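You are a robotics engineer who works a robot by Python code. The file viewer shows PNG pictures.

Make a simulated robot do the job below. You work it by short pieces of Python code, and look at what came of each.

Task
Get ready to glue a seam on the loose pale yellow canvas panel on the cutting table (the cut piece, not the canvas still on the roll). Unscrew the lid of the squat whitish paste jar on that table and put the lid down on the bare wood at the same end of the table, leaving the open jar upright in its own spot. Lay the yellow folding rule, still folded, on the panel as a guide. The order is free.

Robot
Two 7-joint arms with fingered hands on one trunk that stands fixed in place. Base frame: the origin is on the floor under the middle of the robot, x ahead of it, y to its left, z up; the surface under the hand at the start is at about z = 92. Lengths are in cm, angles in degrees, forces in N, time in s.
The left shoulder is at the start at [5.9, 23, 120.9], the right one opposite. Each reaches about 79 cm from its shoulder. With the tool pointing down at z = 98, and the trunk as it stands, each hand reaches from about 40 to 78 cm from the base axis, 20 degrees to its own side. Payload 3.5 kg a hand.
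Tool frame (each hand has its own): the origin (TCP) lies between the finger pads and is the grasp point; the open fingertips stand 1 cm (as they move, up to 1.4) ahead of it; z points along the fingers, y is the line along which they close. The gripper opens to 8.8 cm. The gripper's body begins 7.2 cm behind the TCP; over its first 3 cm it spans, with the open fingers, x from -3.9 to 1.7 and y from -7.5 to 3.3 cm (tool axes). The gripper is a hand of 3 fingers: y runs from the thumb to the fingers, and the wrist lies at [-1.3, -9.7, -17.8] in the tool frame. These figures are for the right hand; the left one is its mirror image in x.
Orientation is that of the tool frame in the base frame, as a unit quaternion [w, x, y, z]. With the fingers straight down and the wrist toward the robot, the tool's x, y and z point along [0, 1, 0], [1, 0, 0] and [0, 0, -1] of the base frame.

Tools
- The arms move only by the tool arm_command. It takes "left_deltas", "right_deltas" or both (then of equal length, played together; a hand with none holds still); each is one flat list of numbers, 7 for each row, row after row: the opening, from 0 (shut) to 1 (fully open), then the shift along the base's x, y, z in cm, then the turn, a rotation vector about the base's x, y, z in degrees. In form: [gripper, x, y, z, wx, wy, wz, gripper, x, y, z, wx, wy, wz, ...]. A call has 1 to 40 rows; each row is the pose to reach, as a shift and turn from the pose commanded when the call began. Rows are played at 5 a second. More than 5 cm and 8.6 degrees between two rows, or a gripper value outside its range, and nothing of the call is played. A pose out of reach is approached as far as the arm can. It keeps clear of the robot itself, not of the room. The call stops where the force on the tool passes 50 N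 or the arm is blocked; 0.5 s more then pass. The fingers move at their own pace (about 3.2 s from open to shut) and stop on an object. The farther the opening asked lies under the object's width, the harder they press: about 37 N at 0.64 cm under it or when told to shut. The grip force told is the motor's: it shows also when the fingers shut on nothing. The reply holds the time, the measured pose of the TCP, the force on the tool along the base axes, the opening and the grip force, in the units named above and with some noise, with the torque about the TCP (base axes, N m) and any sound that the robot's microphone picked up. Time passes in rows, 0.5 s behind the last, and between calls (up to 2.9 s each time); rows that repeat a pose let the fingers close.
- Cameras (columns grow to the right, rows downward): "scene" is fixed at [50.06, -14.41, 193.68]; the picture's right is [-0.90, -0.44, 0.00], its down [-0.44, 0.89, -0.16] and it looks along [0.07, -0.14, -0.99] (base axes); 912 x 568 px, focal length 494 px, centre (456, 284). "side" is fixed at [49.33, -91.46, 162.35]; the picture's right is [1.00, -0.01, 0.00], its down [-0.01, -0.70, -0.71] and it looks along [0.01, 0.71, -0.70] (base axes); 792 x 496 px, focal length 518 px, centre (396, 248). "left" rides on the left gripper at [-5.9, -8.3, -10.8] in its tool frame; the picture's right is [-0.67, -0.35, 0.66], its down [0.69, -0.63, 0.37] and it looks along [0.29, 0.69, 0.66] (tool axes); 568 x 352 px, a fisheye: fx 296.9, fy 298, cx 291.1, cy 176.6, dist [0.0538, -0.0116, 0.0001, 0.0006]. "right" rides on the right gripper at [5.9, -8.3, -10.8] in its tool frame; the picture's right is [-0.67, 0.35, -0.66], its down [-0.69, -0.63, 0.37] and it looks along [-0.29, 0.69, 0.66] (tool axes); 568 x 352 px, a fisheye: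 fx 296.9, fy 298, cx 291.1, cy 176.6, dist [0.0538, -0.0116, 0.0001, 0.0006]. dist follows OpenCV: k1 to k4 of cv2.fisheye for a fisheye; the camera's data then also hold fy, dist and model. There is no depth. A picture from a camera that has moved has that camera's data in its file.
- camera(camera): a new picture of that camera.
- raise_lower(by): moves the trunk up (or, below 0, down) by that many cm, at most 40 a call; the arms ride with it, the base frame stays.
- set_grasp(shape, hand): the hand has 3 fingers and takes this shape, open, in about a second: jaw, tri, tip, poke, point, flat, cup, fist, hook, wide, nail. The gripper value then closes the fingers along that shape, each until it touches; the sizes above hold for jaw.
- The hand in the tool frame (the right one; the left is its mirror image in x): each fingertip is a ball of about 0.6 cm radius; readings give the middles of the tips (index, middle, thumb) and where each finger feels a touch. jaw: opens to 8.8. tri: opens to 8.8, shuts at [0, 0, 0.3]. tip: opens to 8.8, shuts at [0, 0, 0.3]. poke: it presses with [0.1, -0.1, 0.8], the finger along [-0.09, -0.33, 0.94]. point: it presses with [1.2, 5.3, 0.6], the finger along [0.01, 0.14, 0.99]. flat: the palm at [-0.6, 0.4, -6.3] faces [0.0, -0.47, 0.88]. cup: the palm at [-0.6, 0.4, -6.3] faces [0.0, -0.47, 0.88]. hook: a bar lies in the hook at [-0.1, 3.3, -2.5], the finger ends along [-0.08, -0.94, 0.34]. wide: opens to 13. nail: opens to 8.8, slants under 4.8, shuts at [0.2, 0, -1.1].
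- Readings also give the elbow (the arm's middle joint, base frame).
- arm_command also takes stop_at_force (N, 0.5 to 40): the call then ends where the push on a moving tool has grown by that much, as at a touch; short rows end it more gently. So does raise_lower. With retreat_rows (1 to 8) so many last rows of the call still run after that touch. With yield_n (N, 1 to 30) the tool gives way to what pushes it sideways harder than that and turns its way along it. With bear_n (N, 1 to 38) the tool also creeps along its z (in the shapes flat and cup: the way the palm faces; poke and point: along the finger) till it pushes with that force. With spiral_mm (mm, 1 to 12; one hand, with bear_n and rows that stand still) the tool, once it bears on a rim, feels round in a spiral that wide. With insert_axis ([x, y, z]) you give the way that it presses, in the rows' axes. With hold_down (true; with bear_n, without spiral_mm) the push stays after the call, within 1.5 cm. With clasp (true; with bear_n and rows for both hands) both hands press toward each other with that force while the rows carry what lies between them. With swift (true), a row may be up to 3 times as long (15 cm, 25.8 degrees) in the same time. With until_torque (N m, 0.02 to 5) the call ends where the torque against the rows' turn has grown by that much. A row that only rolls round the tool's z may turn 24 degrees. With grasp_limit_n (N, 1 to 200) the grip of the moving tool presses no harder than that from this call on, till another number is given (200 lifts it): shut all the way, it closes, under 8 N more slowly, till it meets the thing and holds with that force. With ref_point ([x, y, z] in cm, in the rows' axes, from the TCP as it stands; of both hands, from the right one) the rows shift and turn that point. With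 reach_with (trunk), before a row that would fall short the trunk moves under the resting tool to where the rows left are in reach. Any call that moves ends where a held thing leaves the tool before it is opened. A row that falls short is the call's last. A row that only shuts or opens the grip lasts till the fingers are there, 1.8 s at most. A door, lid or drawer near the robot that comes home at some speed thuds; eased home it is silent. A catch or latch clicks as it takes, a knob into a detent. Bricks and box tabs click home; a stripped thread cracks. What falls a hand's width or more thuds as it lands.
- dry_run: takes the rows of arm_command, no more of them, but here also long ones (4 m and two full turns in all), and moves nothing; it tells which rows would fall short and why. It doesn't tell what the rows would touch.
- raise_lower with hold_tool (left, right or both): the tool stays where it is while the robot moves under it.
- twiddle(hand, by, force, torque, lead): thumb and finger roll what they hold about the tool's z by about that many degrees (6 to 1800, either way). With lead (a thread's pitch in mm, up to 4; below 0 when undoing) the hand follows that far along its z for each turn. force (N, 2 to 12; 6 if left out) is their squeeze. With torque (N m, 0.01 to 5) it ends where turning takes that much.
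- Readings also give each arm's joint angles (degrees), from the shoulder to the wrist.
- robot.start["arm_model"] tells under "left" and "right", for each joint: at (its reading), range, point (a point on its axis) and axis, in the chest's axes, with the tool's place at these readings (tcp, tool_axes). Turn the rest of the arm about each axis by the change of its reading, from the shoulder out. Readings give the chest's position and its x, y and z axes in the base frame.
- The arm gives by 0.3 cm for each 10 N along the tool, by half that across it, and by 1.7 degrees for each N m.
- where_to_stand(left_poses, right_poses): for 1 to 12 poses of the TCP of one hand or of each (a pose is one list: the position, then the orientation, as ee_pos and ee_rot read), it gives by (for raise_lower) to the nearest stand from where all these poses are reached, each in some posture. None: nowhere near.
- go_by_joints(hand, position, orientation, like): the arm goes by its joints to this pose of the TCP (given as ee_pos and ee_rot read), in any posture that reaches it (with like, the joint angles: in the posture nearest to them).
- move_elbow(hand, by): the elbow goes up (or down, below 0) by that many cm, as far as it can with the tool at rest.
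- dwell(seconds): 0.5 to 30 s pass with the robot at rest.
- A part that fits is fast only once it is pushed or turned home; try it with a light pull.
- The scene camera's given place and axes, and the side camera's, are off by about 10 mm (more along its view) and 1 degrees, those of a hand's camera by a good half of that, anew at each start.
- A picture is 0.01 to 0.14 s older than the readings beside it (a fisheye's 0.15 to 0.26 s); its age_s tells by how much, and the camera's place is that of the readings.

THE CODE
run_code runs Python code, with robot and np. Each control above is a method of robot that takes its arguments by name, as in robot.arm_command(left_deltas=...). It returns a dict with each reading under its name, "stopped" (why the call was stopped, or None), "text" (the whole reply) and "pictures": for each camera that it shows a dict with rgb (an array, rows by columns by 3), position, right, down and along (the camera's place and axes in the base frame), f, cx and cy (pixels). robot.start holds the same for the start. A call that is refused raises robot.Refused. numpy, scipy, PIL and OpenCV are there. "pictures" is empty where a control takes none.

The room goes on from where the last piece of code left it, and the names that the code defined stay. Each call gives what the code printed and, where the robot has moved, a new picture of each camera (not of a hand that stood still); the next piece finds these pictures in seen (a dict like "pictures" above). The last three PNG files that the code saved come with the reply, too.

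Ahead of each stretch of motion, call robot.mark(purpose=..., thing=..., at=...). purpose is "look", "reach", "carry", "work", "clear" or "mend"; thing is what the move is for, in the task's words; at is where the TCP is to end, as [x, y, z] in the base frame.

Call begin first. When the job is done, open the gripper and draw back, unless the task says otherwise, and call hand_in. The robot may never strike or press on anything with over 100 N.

Request:
begin()

```text
The code runs in /workdir/runs/start0.
clock: 0.0
left_ee_pos: [40.16, -6.45, 122.66]
left_ee_rot: [0.0, 0.706, 0.708, 0.0]
left_wrist_force: [-1.2, -0.1, -0.1]
left_wrist_torque: [-0.04, 0.0, 0.01]
left_width: 8.74
left_gripper_force: 0.1
left_shape: jaw
left_fingertips: [[-0.48, 4.95, 0.2], [0.87, 4.98, 0.24], [-0.03, -5.04, 0.13]]
left_joint angles: [134.4, 36.4, -79.7, 100.5, 127.5, -106.3, 127.4]
left_elbow: [28.98, 23.75, 140.92]
right_ee_pos: [37.27, -42.05, 119.7]
right_ee_rot: [0.001, 0.706, 0.708, 0.001]
right_wrist_force: [-0.3, 0.7, 0.6]
right_wrist_torque: [0.0, 0.01, -0.01]
right_width: 8.75
right_gripper_force: 0.0
right_shape: jaw
right_fingertips: [[0.58, 4.89, 0.26], [-0.98, 5.05, 0.31], [0.03, -5.03, 0.09]]
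right_joint angles: [2.5, 92.3, 43.7, 116.2, 129.2, -112.5, 65.0]
right_elbow: [6.82, -54.09, 120.78]
trunk travel left (down, up): [-25.7, 19.7]
chest position: [0.38, -0.17, 118.08]
chest axes: [[0.9943, 0.0002, -0.1062], [0.0, 1.0, 0.0018], [0.1062, -0.0018, 0.9943]]
at 0 s; pictures: scene, right, left, side
```

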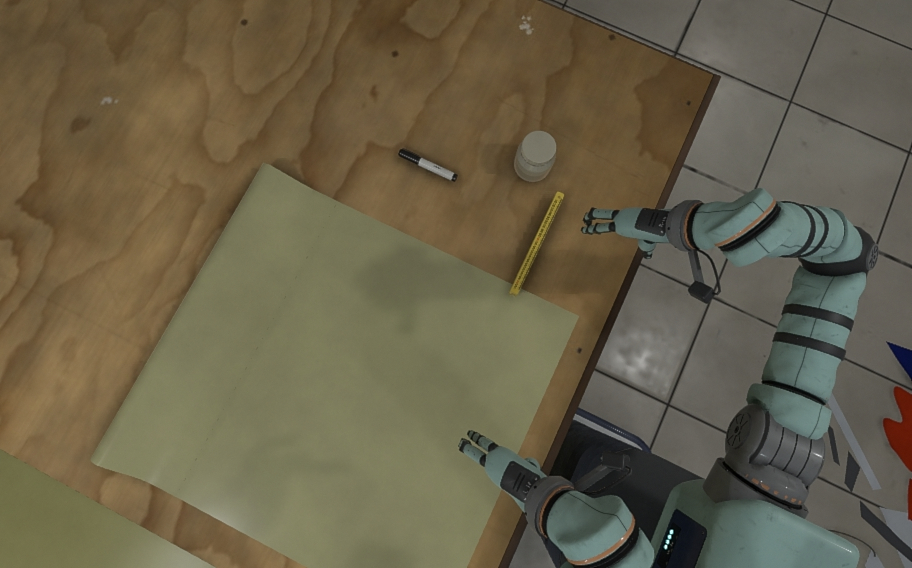

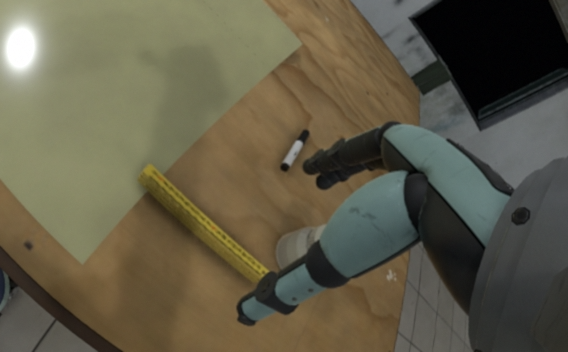

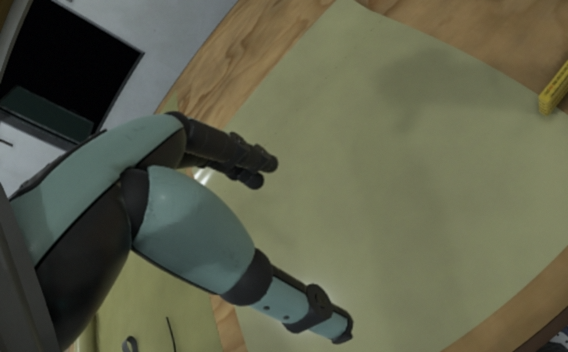

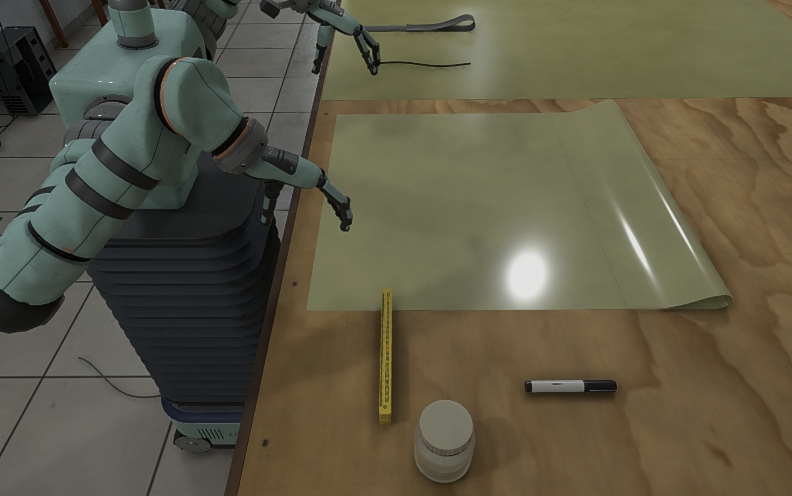

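```python
import numpy as np, cv2, json
from PIL import Image
S=robot.start
print(S.keys())
for k,v in S['pictures'].items():
    print(k,{a:(b if a!='rgb' else b.shape) for a,b in v.items()})
print(json.dumps(S['arm_model'],default=str))
def crop(p,box,sc,name):
    im=Image.fromarray(p['rgb']).crop(box); im=im.resize((im.width*sc,im.height*sc),Image.BICUBIC); im.save(name)
crop(S['pictures']['scene'],(480,110,620,310),5,'a.png')
crop(S['pictures']['side'],(350,270,500,496),5,'b.png')
```

```text
dict_keys(['stopped', 'text', 'clock', 'left_ee_pos', 'left_ee_rot', 'left_wrist_force', 'left_wrist_torque', 'left_width', 'left_gripper_force', 'left_shape', 'left_fingertips', 'left_joint angles', 'left_elbow', 'right_ee_pos', 'right_ee_rot', 'right_wrist_force', 'right_wrist_torque', 'right_width', 'right_gripper_force', 'right_shape', 'right_fingertips', 'right_joint angles', 'right_elbow', 'trunk travel left (down, up)', 'chest position', 'chest axes', 'pictures', 'arm_model'])
scene {'position': array([ 50.06, -14.41, 193.68]), 'right': array([-0.8965, -0.4431,  0.    ]), 'down': array([-0.4375,  0.8853, -0.1576]), 'along': array([ 0.0698, -0.1413, -0.9875]), 'f': 494.2, 'cx': 456.0, 'cy': 284.0, 'age_s': 0.092, 'rgb': (568, 912, 3)}
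right {'position': array([ 28.86, -35.93, 130.57]), 'right': array([ 0.3491, -0.6692,  0.656 ]), 'down': array([-0.6276, -0.6868, -0.3667]), 'along': array([ 0.696 , -0.2837, -0.6596]), 'f': 296.9, 'cx': 291.1, 'cy': 176.6, 'fy': 298.0, 'dist': array([ 0.0538, -0.0116,  0.0001,  0.0006]), 'model': 'fisheye', 'age_s': 0.162, 'rgb': (352, 568, 3)}
left {'position': array([ 31.81, -12.51, 133.47]), 'right': array([-0.3489, -0.6697, -0.6556]), 'down': array([-0.6291,  0.6859, -0.3658]), 'along': array([ 0.6946,  0.2848, -0.6606]), 'f': 296.9, 'cx': 291.1, 'cy': 176.6, 'fy': 298.0, 'dist': array([ 0.0538, -0.0116,  0.0001,  0.0006]), 'model': 'fisheye', 'age_s': 0.163, 'rgb': (352, 568, 3)}
side {'position': array([ 49.33, -91.46, 162.35]), 'right': array([ 0.9999, -0.0134,  0.    ]), 'down': array([-0.0094, -0.7015, -0.7126]), 'along': array([ 0.0096,  0.7125, -0.7016]), 'f': 518.1, 'cx': 396.0, 'cy': 248.0, 'age_s': 0.057, 'rgb': (496, 792, 3)}
{"left": {"at": [134.44, 36.36, -79.69, 100.52, 127.53, -106.34, 127.39], "range": [[-66.0, 170.0], [-23.0, 147.0], [-147.0, 147.0], [2.0, 144.0], [-164.0, 164.0], [-164.0, 164.0], [-172.0, 172.0]], "point": [[3.75, 17.51, 0.07], [5.17, 23.25, 3.3], [11.25, 24.33, 9.89], [25.73, 23.98, 25.47], [27.52, 14.68, 26.95], [27.14, -4.71, 25.61], [30.9, -4.73, 21.6]], "axis": [[0.0004, -0.9559, -0.2938], [-0.7016, -0.2097, 0.681], [-0.6729, -0.1194, -0.73], [0.7322, 0.0325, -0.6803], [0.0196, 0.9974, 0.0688], [-0.844, 0.5255, -0.1078], [-0.6843, 0.0025, 0.7292]], "slides": [false, false, false, false, false, false, false], "tcp": [38.69, -6.04, 8.98], "tool_axes": [[0.0, 1.0, -0.0034], [0.9942, 0.0003, 0.1076], [0.1076, -0.0034, -0.9942]]}, "right": {"at": [2.5, 92.27, 43.73, 116.18, 129.18, -112.54, 64.98], "range": [[-66.0, 170.0], [-23.0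, 147.0], [-147.0, 147.0], [2.0, 144.0], [-164.0, 164.0], [-164.0, 164.0], [-172.0, 172.0]], "point": [[3.74, -17.09, 0.13], [3.83, -23.83, 0.14], [3.93, -32.86, 0.52], [6.16, -53.81, 3.48], [12.7, -52.01, 10.27], [24.66, -42.78, 22.5], [28.43, -42.79, 18.49]], "axis": [[-0.0008, -0.9548, 0.2972], [-0.999, -0.0128, -0.0437], [0.011, -0.9991, 0.0417], [-0.7225, 0.0209, 0.6911], [0.6155, 0.4747, 0.6291], [0.9145, -0.3646, 0.1754], [0.6856, -0.0026, -0.728]], "slides": [false, false, false, false, false, false, false], "tcp": [36.24, -41.57, 5.87], "tool_axes": [[-0.0008, 1.0, -0.0043], [0.994, 0.0013, 0.1094], [0.1094, -0.0042, -0.994]]}}
at 0 s; pictures: a.png, b.png
```

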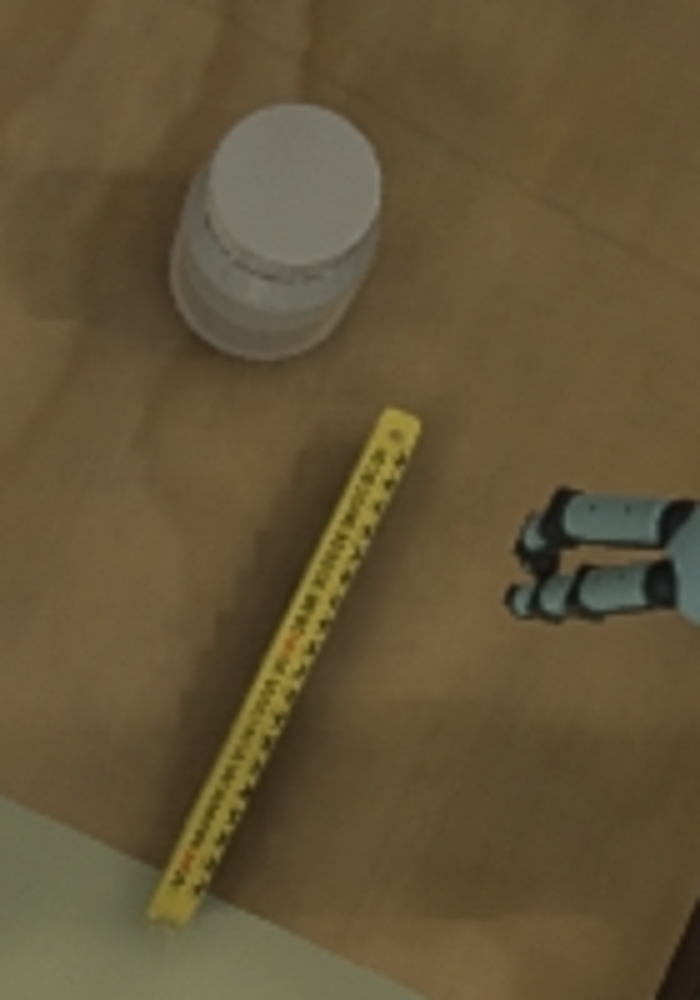

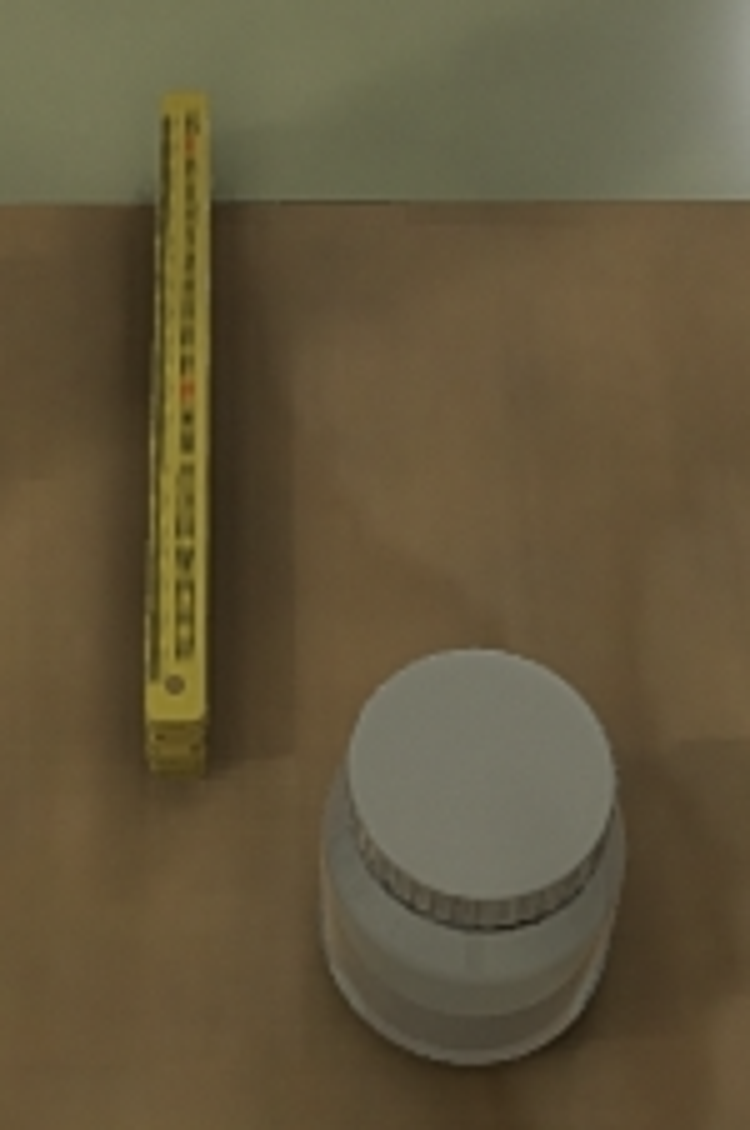

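```python
from scipy.spatial.transform import Rotation as Rot
P0=S['pictures']
def ray(p,u,v):
    if p.get('model')=='fisheye':
        K=np.array([[p['f'],0,p['cx']],[0,p['fy'],p['cy']],[0,0,1.]])
        x,y=cv2.fisheye.undistortPoints(np.array([[[u,v]]],float),K,np.array(p['dist'],float))[0,0]
    else:
        x,y=(u-p['cx'])/p['f'],(v-p['cy'])/p['f']
    d=x*np.array(p['right'])+y*np.array(p['down'])+np.array(p['along'])
    return np.array(p['position'],float),d/np.linalg.norm(d)
def onz(p,u,v,z):
    o,d=ray(p,u,v); return o+d*(z-o[2])/d[2]
def proj(p,X):
    X=np.atleast_2d(X).astype(float)-p['position']
    c=np.stack([X@p['right'],X@p['down'],X@p['along']],1)
    if p.get('model')=='fisheye':
        r=np.hypot(c[:,0],c[:,1]); th=np.arctan2(r,c[:,2]); k=p['dist']
        td=th*(1+k[0]*th**2+k[1]*th**4+k[2]*th**6+k[3]*th**8)
        return np.stack([p['cx']+p['f']*td*c[:,0]/r,p['cy']+p['fy']*td*c[:,1]/r],1)
    return np.stack([p['cx']+p['f']*c[:,0]/c[:,2],p['cy']+p['f']*c[:,1]/c[:,2]],1)
def tri(obs):
    A=np.zeros((3,3));b=np.zeros(3);rs=[]
    for p,u,v in obs:
        o,d=ray(p,u,v);M=np.eye(3)-np.outer(d,d);A+=M;b+=M@o;rs.append((o,M))
    X=np.linalg.solve(A,b)
    return X.round(2),[round(float(np.linalg.norm(M@(X-o))),2) for o,M in rs]
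sc,sd,rc,lc=P0['scene'],P0['side'],P0['right'],P0['left']
print('lid',tri([(sc,480+295/5,110+184/5),(sd,350+482/5,270+772/5)]))
print('rule near',tri([(sc,480+402/5,110+412/5),(sd,350+176/5,270+718/5)]))
print('rule far',tri([(sc,480+172/5,110+918/5),(sd,350+186/5,270+94/5)]))
print('panel corner',tri([(sc,578.5,316),(sd,307,310.5),(rc,83,264)]))
print('spot',tri([(sc,579.5,350.5),(sd,294.5,284),(rc,28,245)]))
print('spot2',tri([(sc,688.5,103),(sd,265,442.5)]))
print('marker',tri([(sc,457,179),(sd,525,386),(rc,284,168)]))
print('marker2',tri([(sc,400,152),(sd,617,386),(rc,306,132)]))
for uv in [(578.5,316),(266,163),(92,461),(718,76)]: print(uv,onz(sc,*uv,92))
for uv in [(307,310.5),(336,114),(612,100),(732,300),(626,306),(553,120),(323,100)]: print(uv,onz(sd,*uv,92))
def q2R(q): return Rot.from_quat([q[1],q[2],q[3],q[0]]).as_matrix()
def R2q(R): q=Rot.from_matrix(R).as_quat(); return [q[3],q[0],q[1],q[2]]
def tips(r,h): return np.array(r[h+'_ee_pos'])+np.array(r[h+'_fingertips'])@q2R(r[h+'_ee_rot']).T
for h in ['left','right']:
    print(h,proj(sc,tips(S,h)),proj(sd,tips(S,h)))
def crop(p,box,sc_,name,pts=None,gain=1.0):
    im=Image.fromarray(p['rgb']).crop(box); im=im.resize((im.width*sc_,im.height*sc_),Image.BICUBIC)
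    a=np.clip(np.array(im)*gain,0,255).astype(np.uint8)
    if pts is not None:
        for u,v in proj(p,pts):
            cv2.circle(a,(int(round((u-box[0])*sc_)),int(round((v-box[1])*sc_))),2,(255,0,0),-1)
    Image.fromarray(a).save(name)
T=np.vstack([tips(S,'left'),tips(S,'right')])
crop(sc,(440,180,700,480),4,'a.png',T,1.5)
crop(sd,(240,20,400,250),5,'b.png',T,1.5)
crop(rc,(0,0,568,352),2,'c.png',T,1.5)
```

```text
lid (array([ 55.13, -60.28, 100.09]), [1.03, 1.03])
rule near (array([ 47.18, -55.73,  94.47]), [1.11, 1.11])
rule far (array([ 47.09, -32.18,  94.15]), [1.51, 1.51])
panel corner (array([ 33.44, -34.55,  91.7 ]), [1.86, 1.22, 0.69])
spot (array([ 30.44, -28.17,  91.44]), [1.96, 1.21, 0.79])
spot2 (array([ 35.9 , -69.96, 116.56]), [1.71, 1.71])
marker (array([ 68.49, -50.02,  92.48]), [1.42, 1.03, 0.55])
marker2 (array([ 82.37, -50.19,  92.24]), [1.41, 1.1, 0.42])
(578.5, 316) [ 31.63917529 -34.16187571  92.        ]
(266, 163) [105.95008122 -34.52314449  92.        ]
(92, 461) [105.91086642  34.49800635  92.        ]
(718, 76) [ 25.62780152 -97.06546698  92.        ]
(307, 310.5) [ 34.74318956 -35.16863259  92.        ]
(336, 114) [35.21838804 30.32240453 92.        ]
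(612, 100) [109.94932023  36.70014495  92.        ]
(732, 300) [109.12404427 -33.82368049  92.        ]
(626, 306) [ 90.0642364  -34.91699897  92.        ]
(553, 120) [91.4856301  26.57135186 92.        ]
(323, 100) [31.16472487 37.75596411 92.        ]
left [[464.0009491  427.57167078]
 [459.55107875 436.43508841]
 [527.74425568 463.66453156]] [[364.56093414  66.79440163]
 [364.95704035  63.46828369]
 [305.99158413  65.63643205]]
right [[579.06743428 227.270977  ]
 [582.11299767 218.18676302]
 [639.91780798 251.51361025]] [[334.13025352 212.94326206]
 [334.58819486 221.40748426]
 [254.62053284 215.78314057]]
at 0 s; pictures: a.png, b.png, c.png
```

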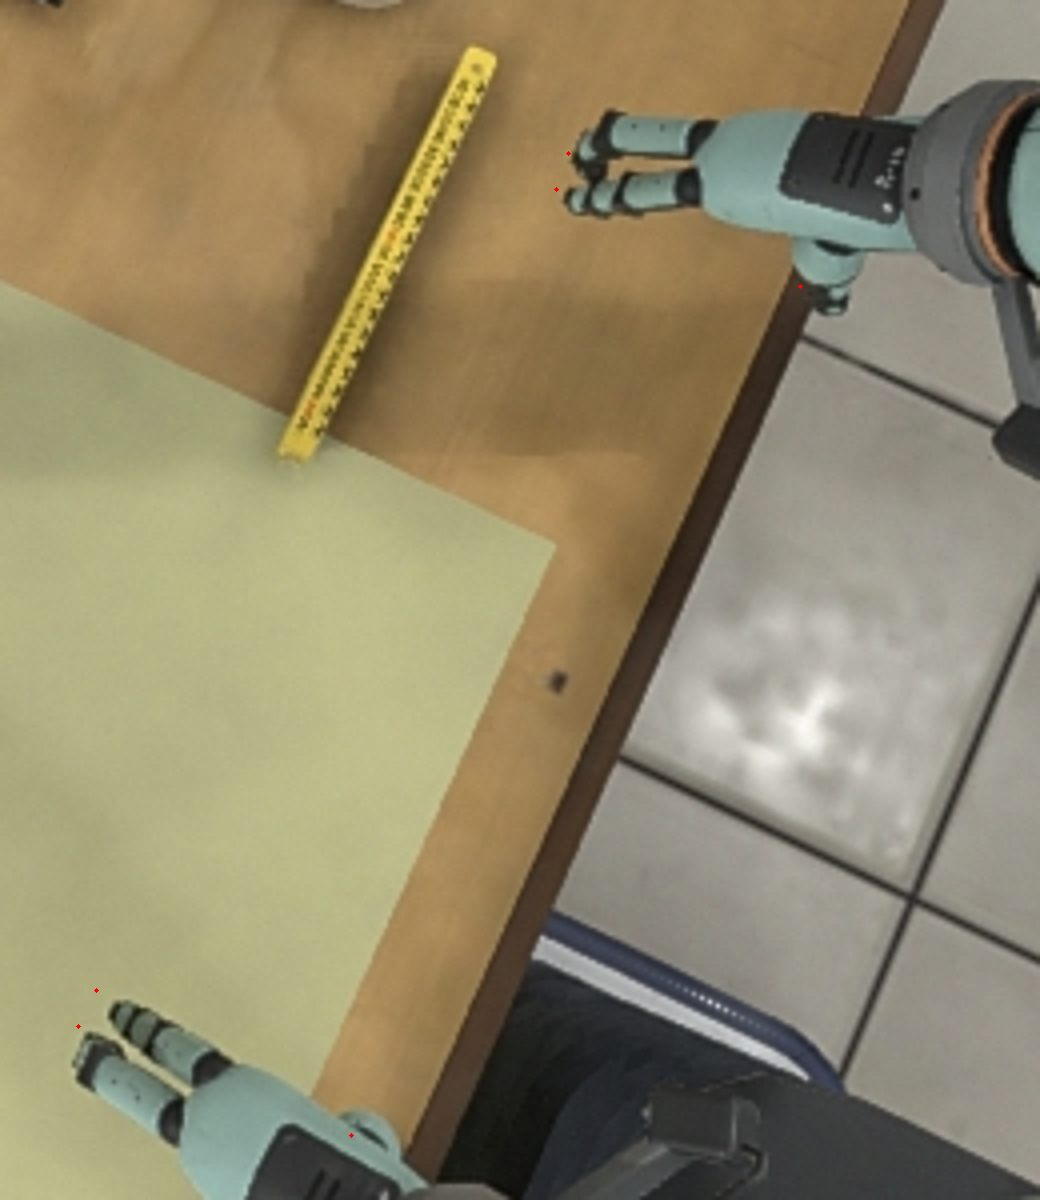

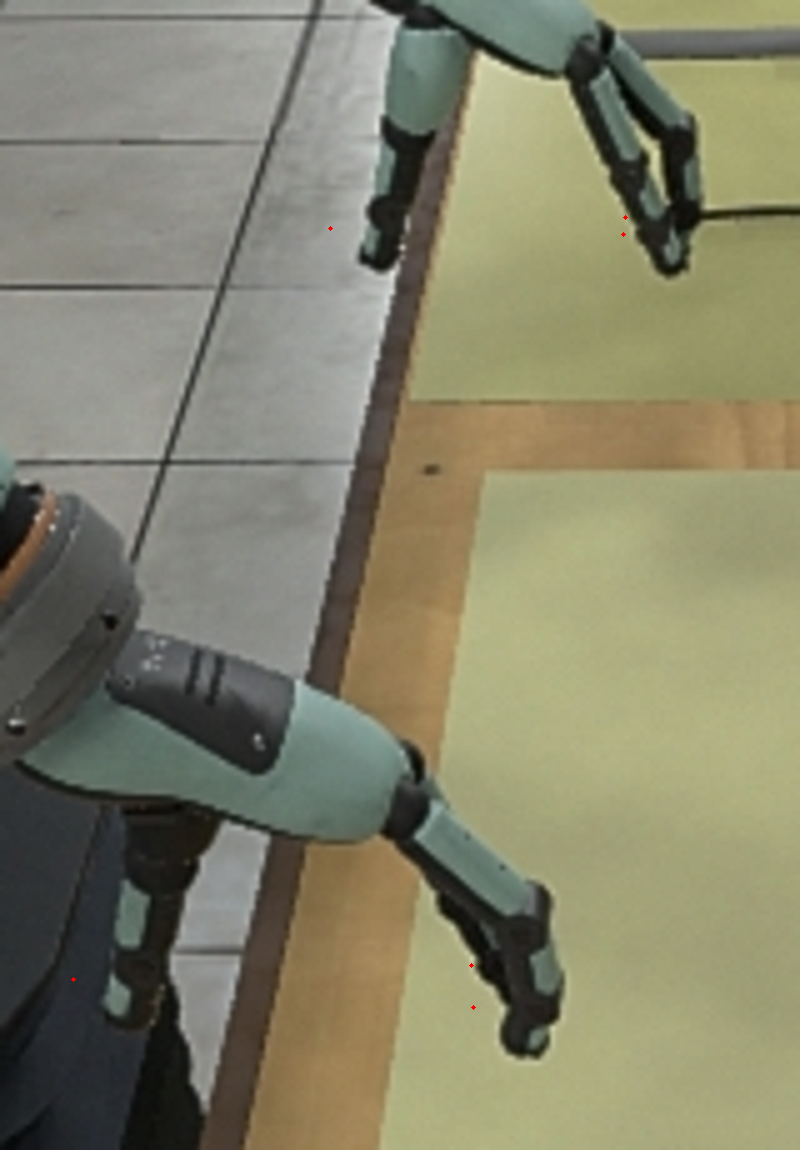

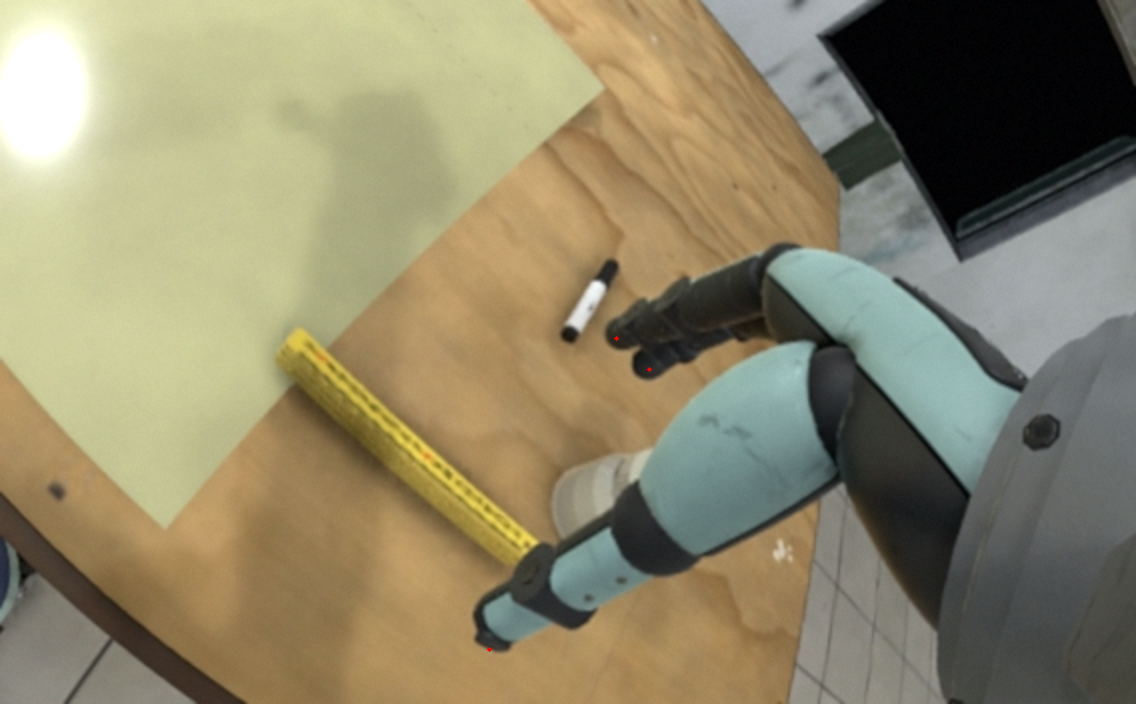

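```python
crop(sc,(360,0,740,380),3,'a.png',None,1.5)
crop(sd,(220,240,792,496),3,'b.png',None,1.5)
crop(lc,(0,0,568,352),3,'c.png',tips(S,'left'),1.5)
```

```text
at 0 s; pictures: a.png, b.png, c.png
```

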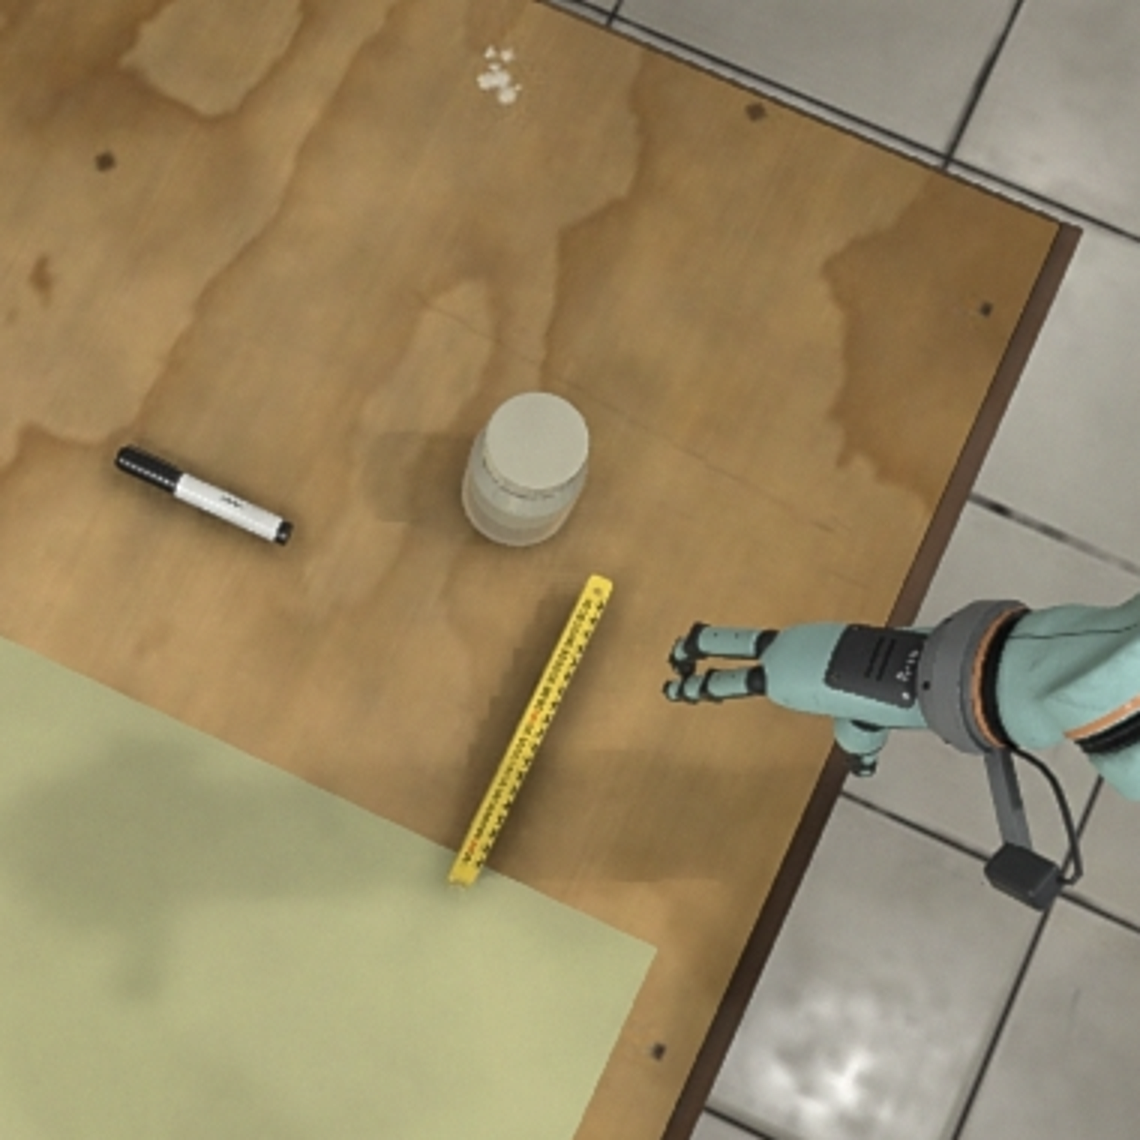

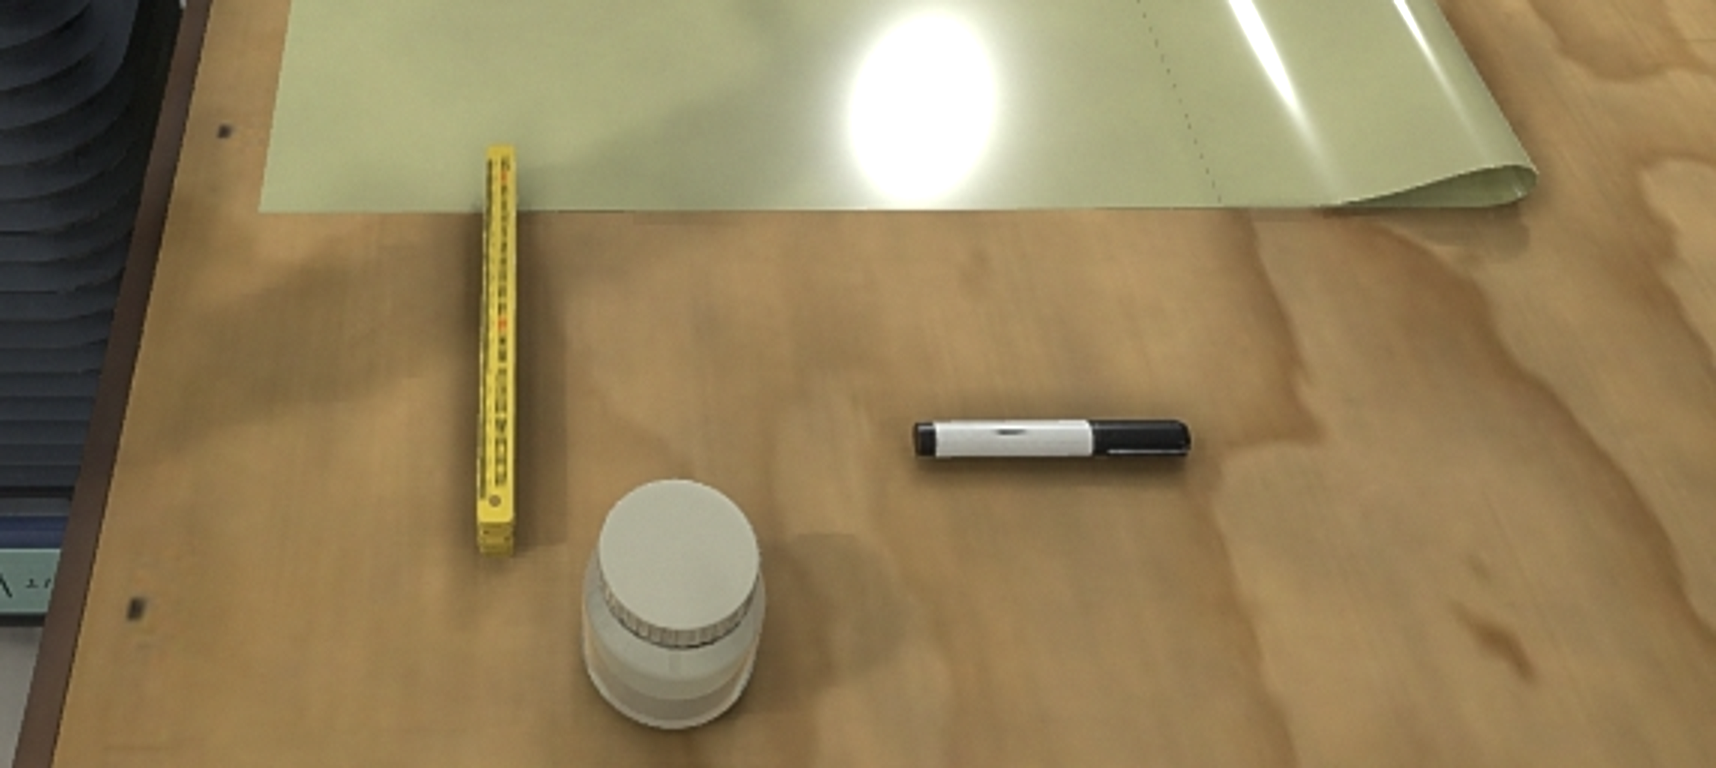

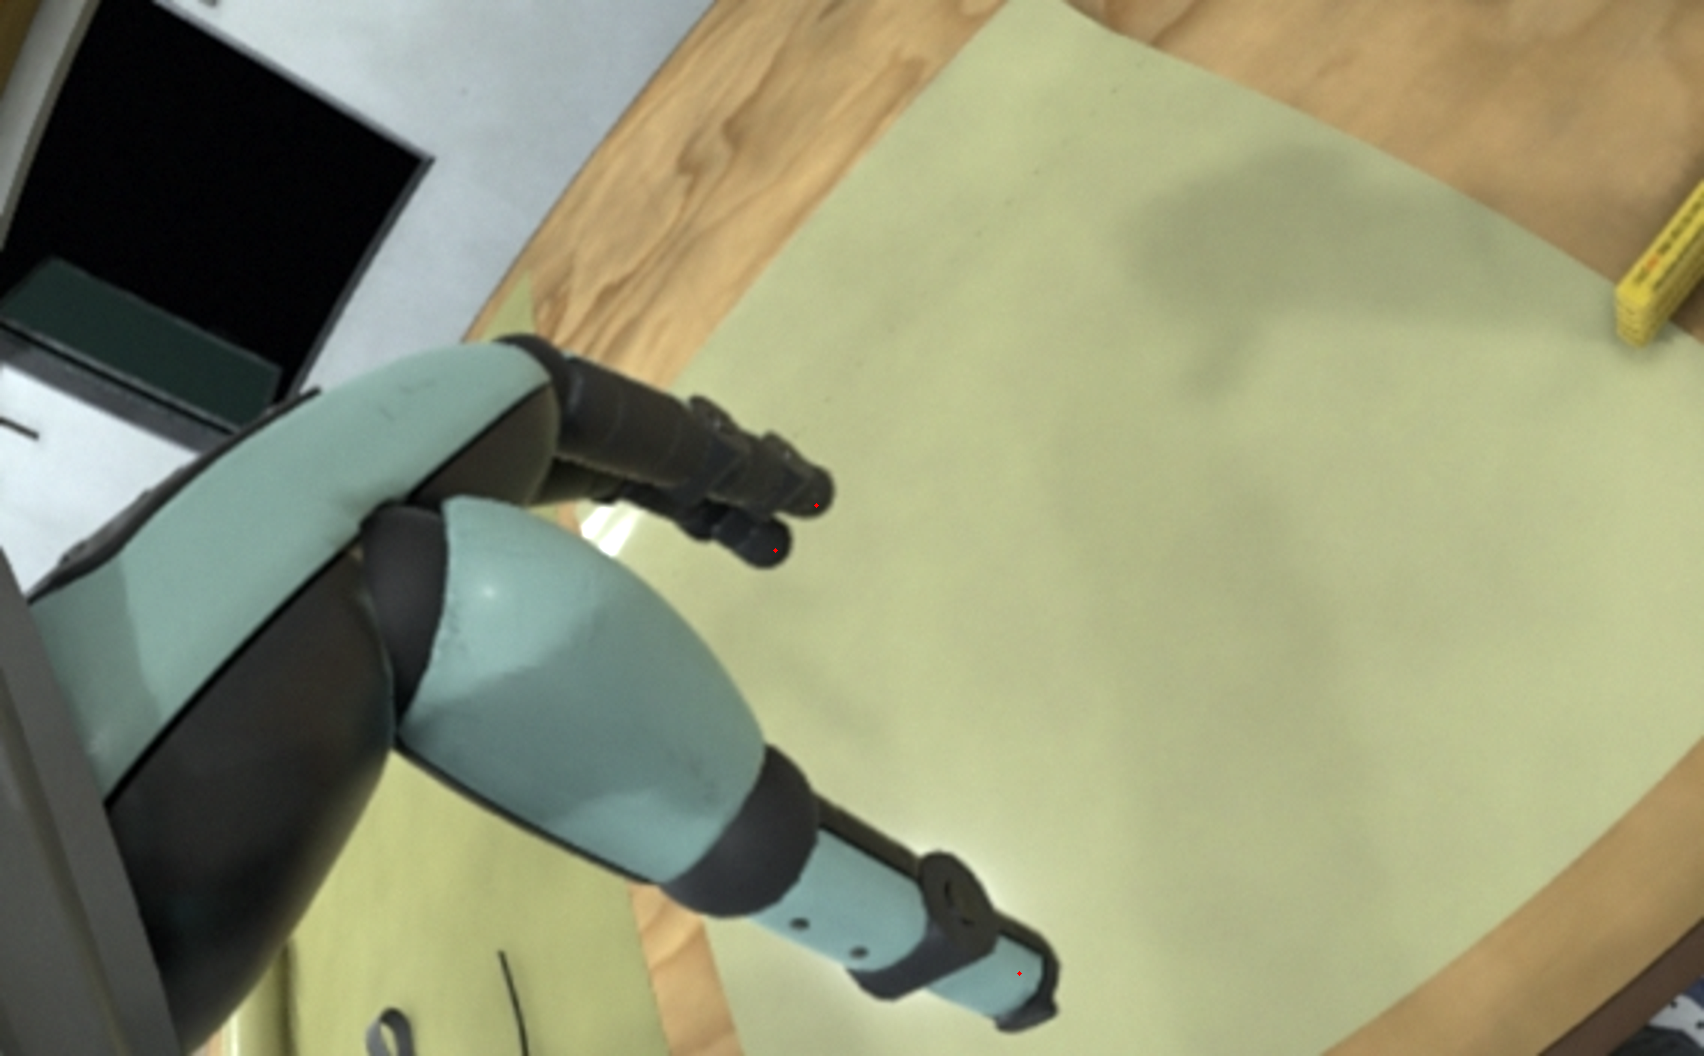

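```python
from scipy.optimize import least_squares
def adj(p,c):
    # c: shift (camera axes), rotation (camera axes, deg)
    R=np.stack([p['right'],p['down'],p['along']],1)
    R2=R@Rot.from_rotvec(np.radians(c[3:])).as_matrix()
    q=dict(p); q['position']=np.array(p['position'])+R@c[:3]; q['right'],q['down'],q['along']=R2.T
    return q
a=lambda x,y:(360+x/3,y/3); b=lambda x,y:(220+x/3,240+y/3); r_=lambda x,y:(x/2,y/2); l_=lambda x,y:(x/3,y/3)
a4=lambda x,y:(440+x/4,180+y/4); b5=lambda x,y:(240+x/5,20+y/5)
feat={
 'spot':([('scene',sc,a(658,1051)),('side',sd,b(225,131)),('right',rc,r_(57,490))],0),
 'corner':([('scene',sc,a(657,947)),('side',sd,b(260,212)),('right',rc,r_(166,528))],0.05),
 'knot':([('scene',sc,a(41,277)),('side',sd,b(1497,636))],0),
 'paint':([('scene',sc,a(496,78)),('right',rc,r_(781,551))],0),
 'm1':([('scene',sc,a(277,530)),('side',sd,b(935,439)),('right',rc,r_(573,328))],None),
 'm2':([('scene',sc,a(179,484)),('side',sd,b(1092,438)),('right',rc,r_(600,284))],None),
 'lid':([('scene',sc,(480+295/5,110+184/5)),('side',sd,(350+482/5,270+772/5))],None),
 'rnear':([('scene',sc,(480+404/5,110+411/5)),('side',sd,(350+176/5,270+720/5))],None),
 'rfar':([('scene',sc,(480+169/5,110+922/5)),('side',sd,(350+186/5,270+93/5)),('left',lc,l_(1630,300)),('right',rc,r_(293,333))],None),
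}
TL,TR=tips(S,'left'),tips(S,'right')
known=[('scene',sc,a4(580,200),TR[0],1),('scene',sc,a4(592,163),TR[1],1.5),('scene',sc,a4(829,298),TR[2],1.5),('scene',sc,a4(122,1017),TL[0],1),('scene',sc,a4(103,1050),TL[1],2),
('side',sd,b5(525,1035),TR[1],1),('side',sd,b5(128,1008),TR[2],1.5),('side',sd,b5(671,258),TL[0],1),('side',sd,b5(379,252),TL[2],1.5),
('right',rc,r_(621,333),TR[0],1),('right',rc,r_(649,362),TR[1],1),('left',lc,l_(808,491),TL[0],1),('left',lc,l_(765,542),TL[1],1)]
cams=['scene','side','right','left']
def BA():
    names=list(feat)
    x0=np.concatenate([np.zeros(24),[92]]+[tri([(p,*uv) for _,p,uv in feat[n][0]])[0] for n in names])
    def res(x):
        C={k:x[6*i:6*i+6] for i,k in enumerate(cams)}; zt=x[24]; o=[]
        for k in cams:
            s=1 if k in('scene','side') else .55
            o+=list(C[k]/(s*np.array([.7,.7,1.2,.7,.7,.7])))
        o.append((zt-ZT0[0])/ZT0[1])
        for i,n in enumerate(names):
            X=x[25+3*i:28+3*i]
            for k,p,uv in feat[n][0]: o+=list((proj(adj(p,C[k]),X)[0]-uv)/0.7)
            if feat[n][1] is not None: o.append((X[2]-zt-feat[n][1])/0.05)
        for k,p,uv,X,s in known: o+=list((proj(adj(p,C[k]),X)[0]-uv)/(s*(0.7 if k in('scene','side') else 1.5)))
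        return np.array(o)
    r=least_squares(res,x0); x=r.x
    sdv=np.sqrt(np.diag(np.linalg.inv(r.jac.T@r.jac)))
    C={k:x[6*i:6*i+6] for i,k in enumerate(cams)}
    print('cost',r.cost,len(r.fun),'zt',x[24],sdv[24]); 
    for k in C: print(k,C[k].round(2))
    F={n:x[25+3*i:28+3*i] for i,n in enumerate(names)}
    for i,n in enumerate(names): print(n,F[n].round(2),sdv[25+3*i:28+3*i].round(2))
    return C,F,x[24]
ZT0=(92,0.5)
C,F,zt=BA()
scA,sdA,rcA=adj(sc,C['scene']),adj(sd,C['side']),adj(rc,C['right'])
def circ(c,r,z,n=60): t=np.linspace(0,2*np.pi,n,endpoint=False); return np.stack([c[0]+r*np.cos(t),c[1]+r*np.sin(t),z+0*t],1)
J=F['lid']
print(np.linalg.norm(onz(sdA,350+349/5,270+772/5,J[2])-onz(sdA,350+616/5,270+772/5,J[2])))
pts=np.vstack([circ(J,3.55,J[2]),circ(J,3.55,J[2]-1.4),circ(J,4.2,zt+.3),circ(J,4.2,J[2]-3)])
crop(scA,(500,115,575,195),10,'a.png',pts,1.5)
crop(sdA,(400,390,495,496),10,'b.png',pts,1.5)
crop(rcA,(260,200,360,290),8,'c.png',pts,1.5)
```

```text
cost 15.074618204015312 103 zt 92.02870966160025 0.20599377086923748
scene [-0.5   0.18  0.96  0.66 -0.19  0.35]
side [-0.47 -0.78 -0.56 -0.06 -0.65 -0.23]
right [-0.13  0.09 -1.07 -0.31 -0.18 -0.24]
left [ 0.13  0.18  0.55 -0.24 -0.02  0.5 ]
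spot [ 30.11 -28.23  92.03] [0.14 0.16 0.21]
corner [ 33.   -34.59  92.08] [0.13 0.14 0.21]
knot [ 93.64 -60.02  92.04] [0.32 0.22 0.21]
paint [ 70.18 -89.76  92.02] [0.27 0.36 0.21]
m1 [ 69.3  -49.93  92.81] [0.19 0.16 0.24]
m2 [ 77.19 -49.96  92.84] [0.23 0.17 0.26]
lid [ 55.05 -60.09 100.85] [0.14 0.16 0.24]
rnear [ 47.11 -55.72  95.31] [0.13 0.17 0.28]
rfar [ 47.09 -32.36  95.35] [0.13 0.13 0.2 ]
6.806032165716556
at 0 s; pictures: a.png, b.png, c.png
```

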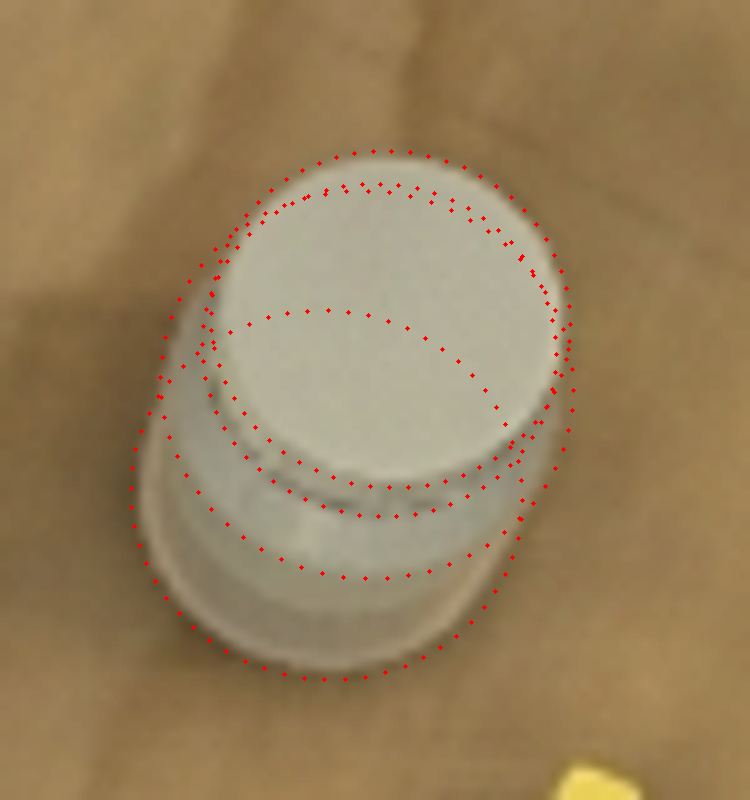

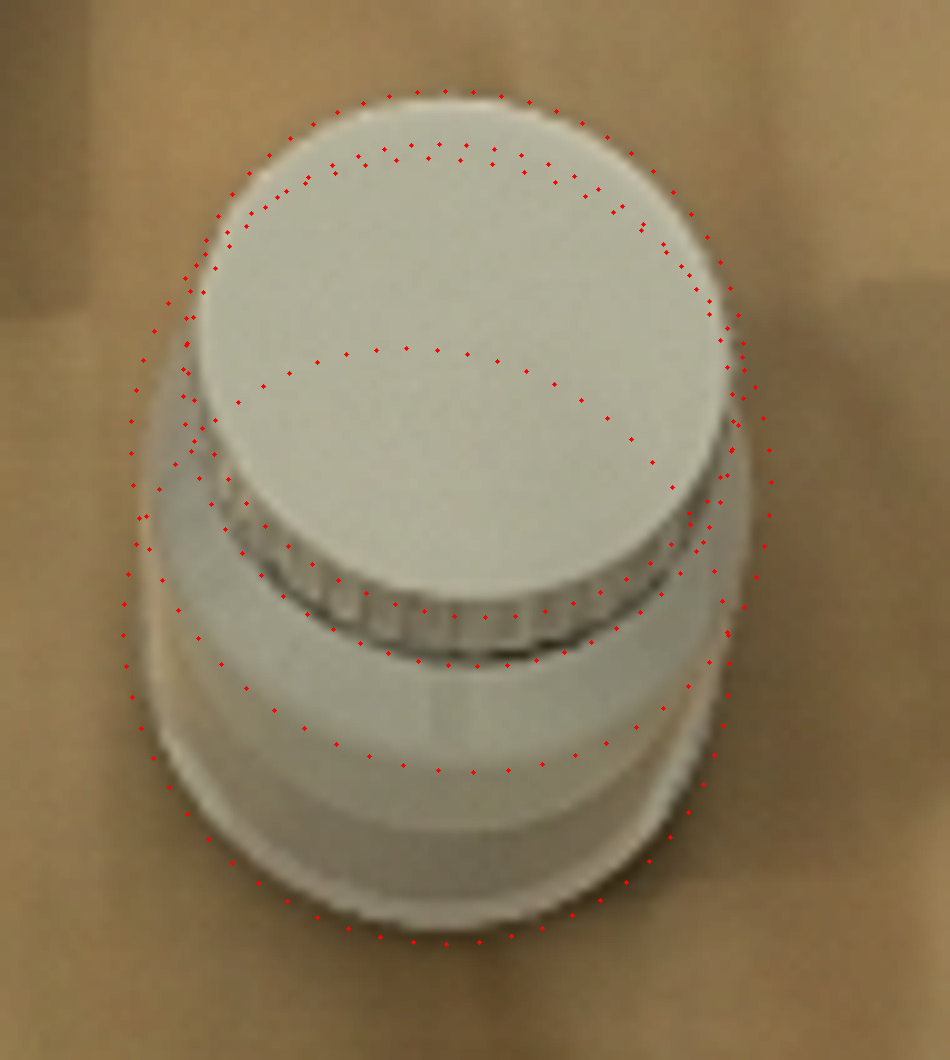

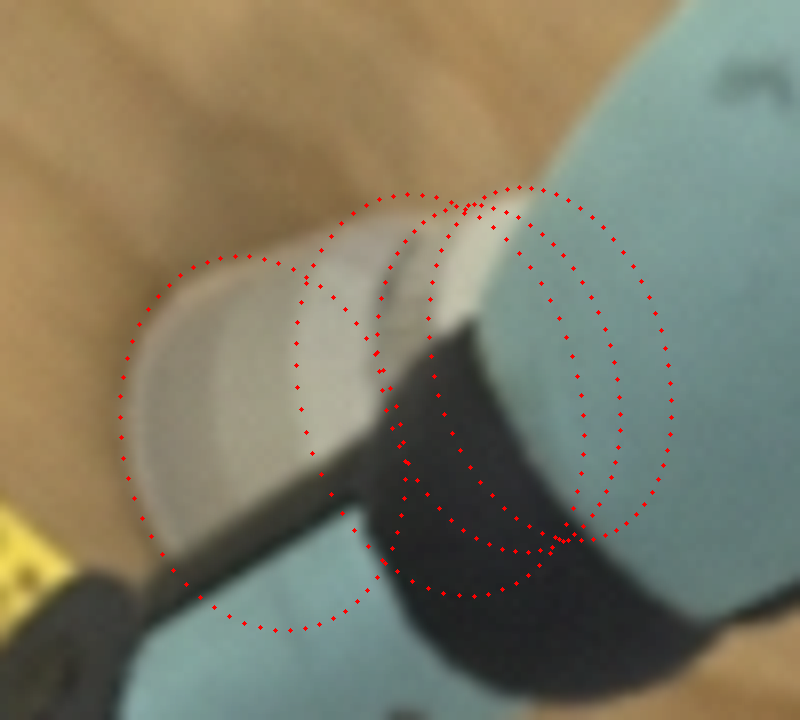

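```python
def Rdown(phi):
    # wrist side (-y tool) at azimuth phi
    a_=np.radians(phi); y=-np.array([np.cos(a_),np.sin(a_),0]); z=np.array([0,0,-1.]); return np.stack([np.cross(y,z),y,z],1)
def RsideL(az,pitch):
    a_,p=np.radians([az,pitch]); z=np.array([np.cos(a_)*np.cos(p),np.sin(a_)*np.cos(p),-np.sin(p)]); y=np.array([-np.sin(a_),np.cos(a_),0]); return np.stack([np.cross(y,z),y,z],1)
for pos in [(55,-60),(40,-42),(45,-30),(45,-22),(45,-15)]:
    for az in (-90,-70):
        r=robot.where_to_stand(left_poses=[[pos[0],pos[1],95.5]+R2q(RsideL(az,27))]); print(pos,az,r['text'])
AM=S['arm_model']
def chest(r): return np.array(r['chest position']),np.array(r['chest axes']).T
def FK(h,q,r=S):
    m=AM[h]; R=np.eye(3); t=np.zeros(3); pts=[]
    for i in range(7):
        p=np.array(m['point'][i]); pts.append(R@p+t)
        Ri=Rot.from_rotvec(np.radians(q[i]-m['at'][i])*np.array(m['axis'][i])).as_matrix()
        t=R@(p-Ri@p)+t; R=R@Ri
    c,A=chest(r)
    return c+A@(R@np.array(m['tcp'])+t),A@R@np.array(m['tool_axes']).T,c+np.array(pts)@A.T
print(FK('right',S['right_joint angles']))
print(FK('left',S['left_joint angles']))
```

```text
(55, -60) -90 by: None
(55, -60) -70 by: None
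(40, -42) -90 by: None
(40, -42) -70 by: None
(45, -30) -90 by: -10.0
(45, -30) -70 by: -10.0
(45, -22) -90 by: 0.0
(45, -22) -70 by: 0.0
(45, -15) -90 by: 0.0
(45, -15) -70 by: 0.0
(array([ 37.03653986, -41.71468516, 119.98474982]), array([[-0.00150318,  0.99995343,  0.00278026],
       [ 1.00000798,  0.00155099, -0.00204804],
       [-0.00204981,  0.00278252, -0.9999621 ]]), array([[  4.112488  , -17.259486  , 117.781309  ],
       [  4.203037  , -23.999486  , 117.769562  ],
       [  4.3431167 , -33.02996083, 118.12524163],
       [  6.8764001 , -53.98339265, 120.80364367],
       [ 14.10288939, -52.18771134, 126.85849744],
       [ 27.29667354, -42.96541344, 137.75138211],
       [ 30.61741735, -42.96511954, 133.36240447]]))
(array([ 39.84082102,  -6.20181264, 122.88743964]), array([[-0.00156123,  0.99995956,  0.00103231],
       [ 1.00000228,  0.00150604, -0.00281388],
       [-0.00280662,  0.0010291 , -0.99996404]]), array([[  4.116059  ,  17.340624  , 117.782869  ],
       [  5.87186242,  23.07538816, 120.85293853],
       [ 12.61935034,  24.15211658, 126.75767311],
       [ 28.67925574,  23.79448994, 140.70189047],
       [ 30.62719689,  14.49498531, 141.97036457],
       [ 30.1278264 ,  -4.8939218 , 140.6536791 ],
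       [ 33.43891052,  -4.90735961, 136.26596782]]))
at 0 s; pictures: scene, side
```

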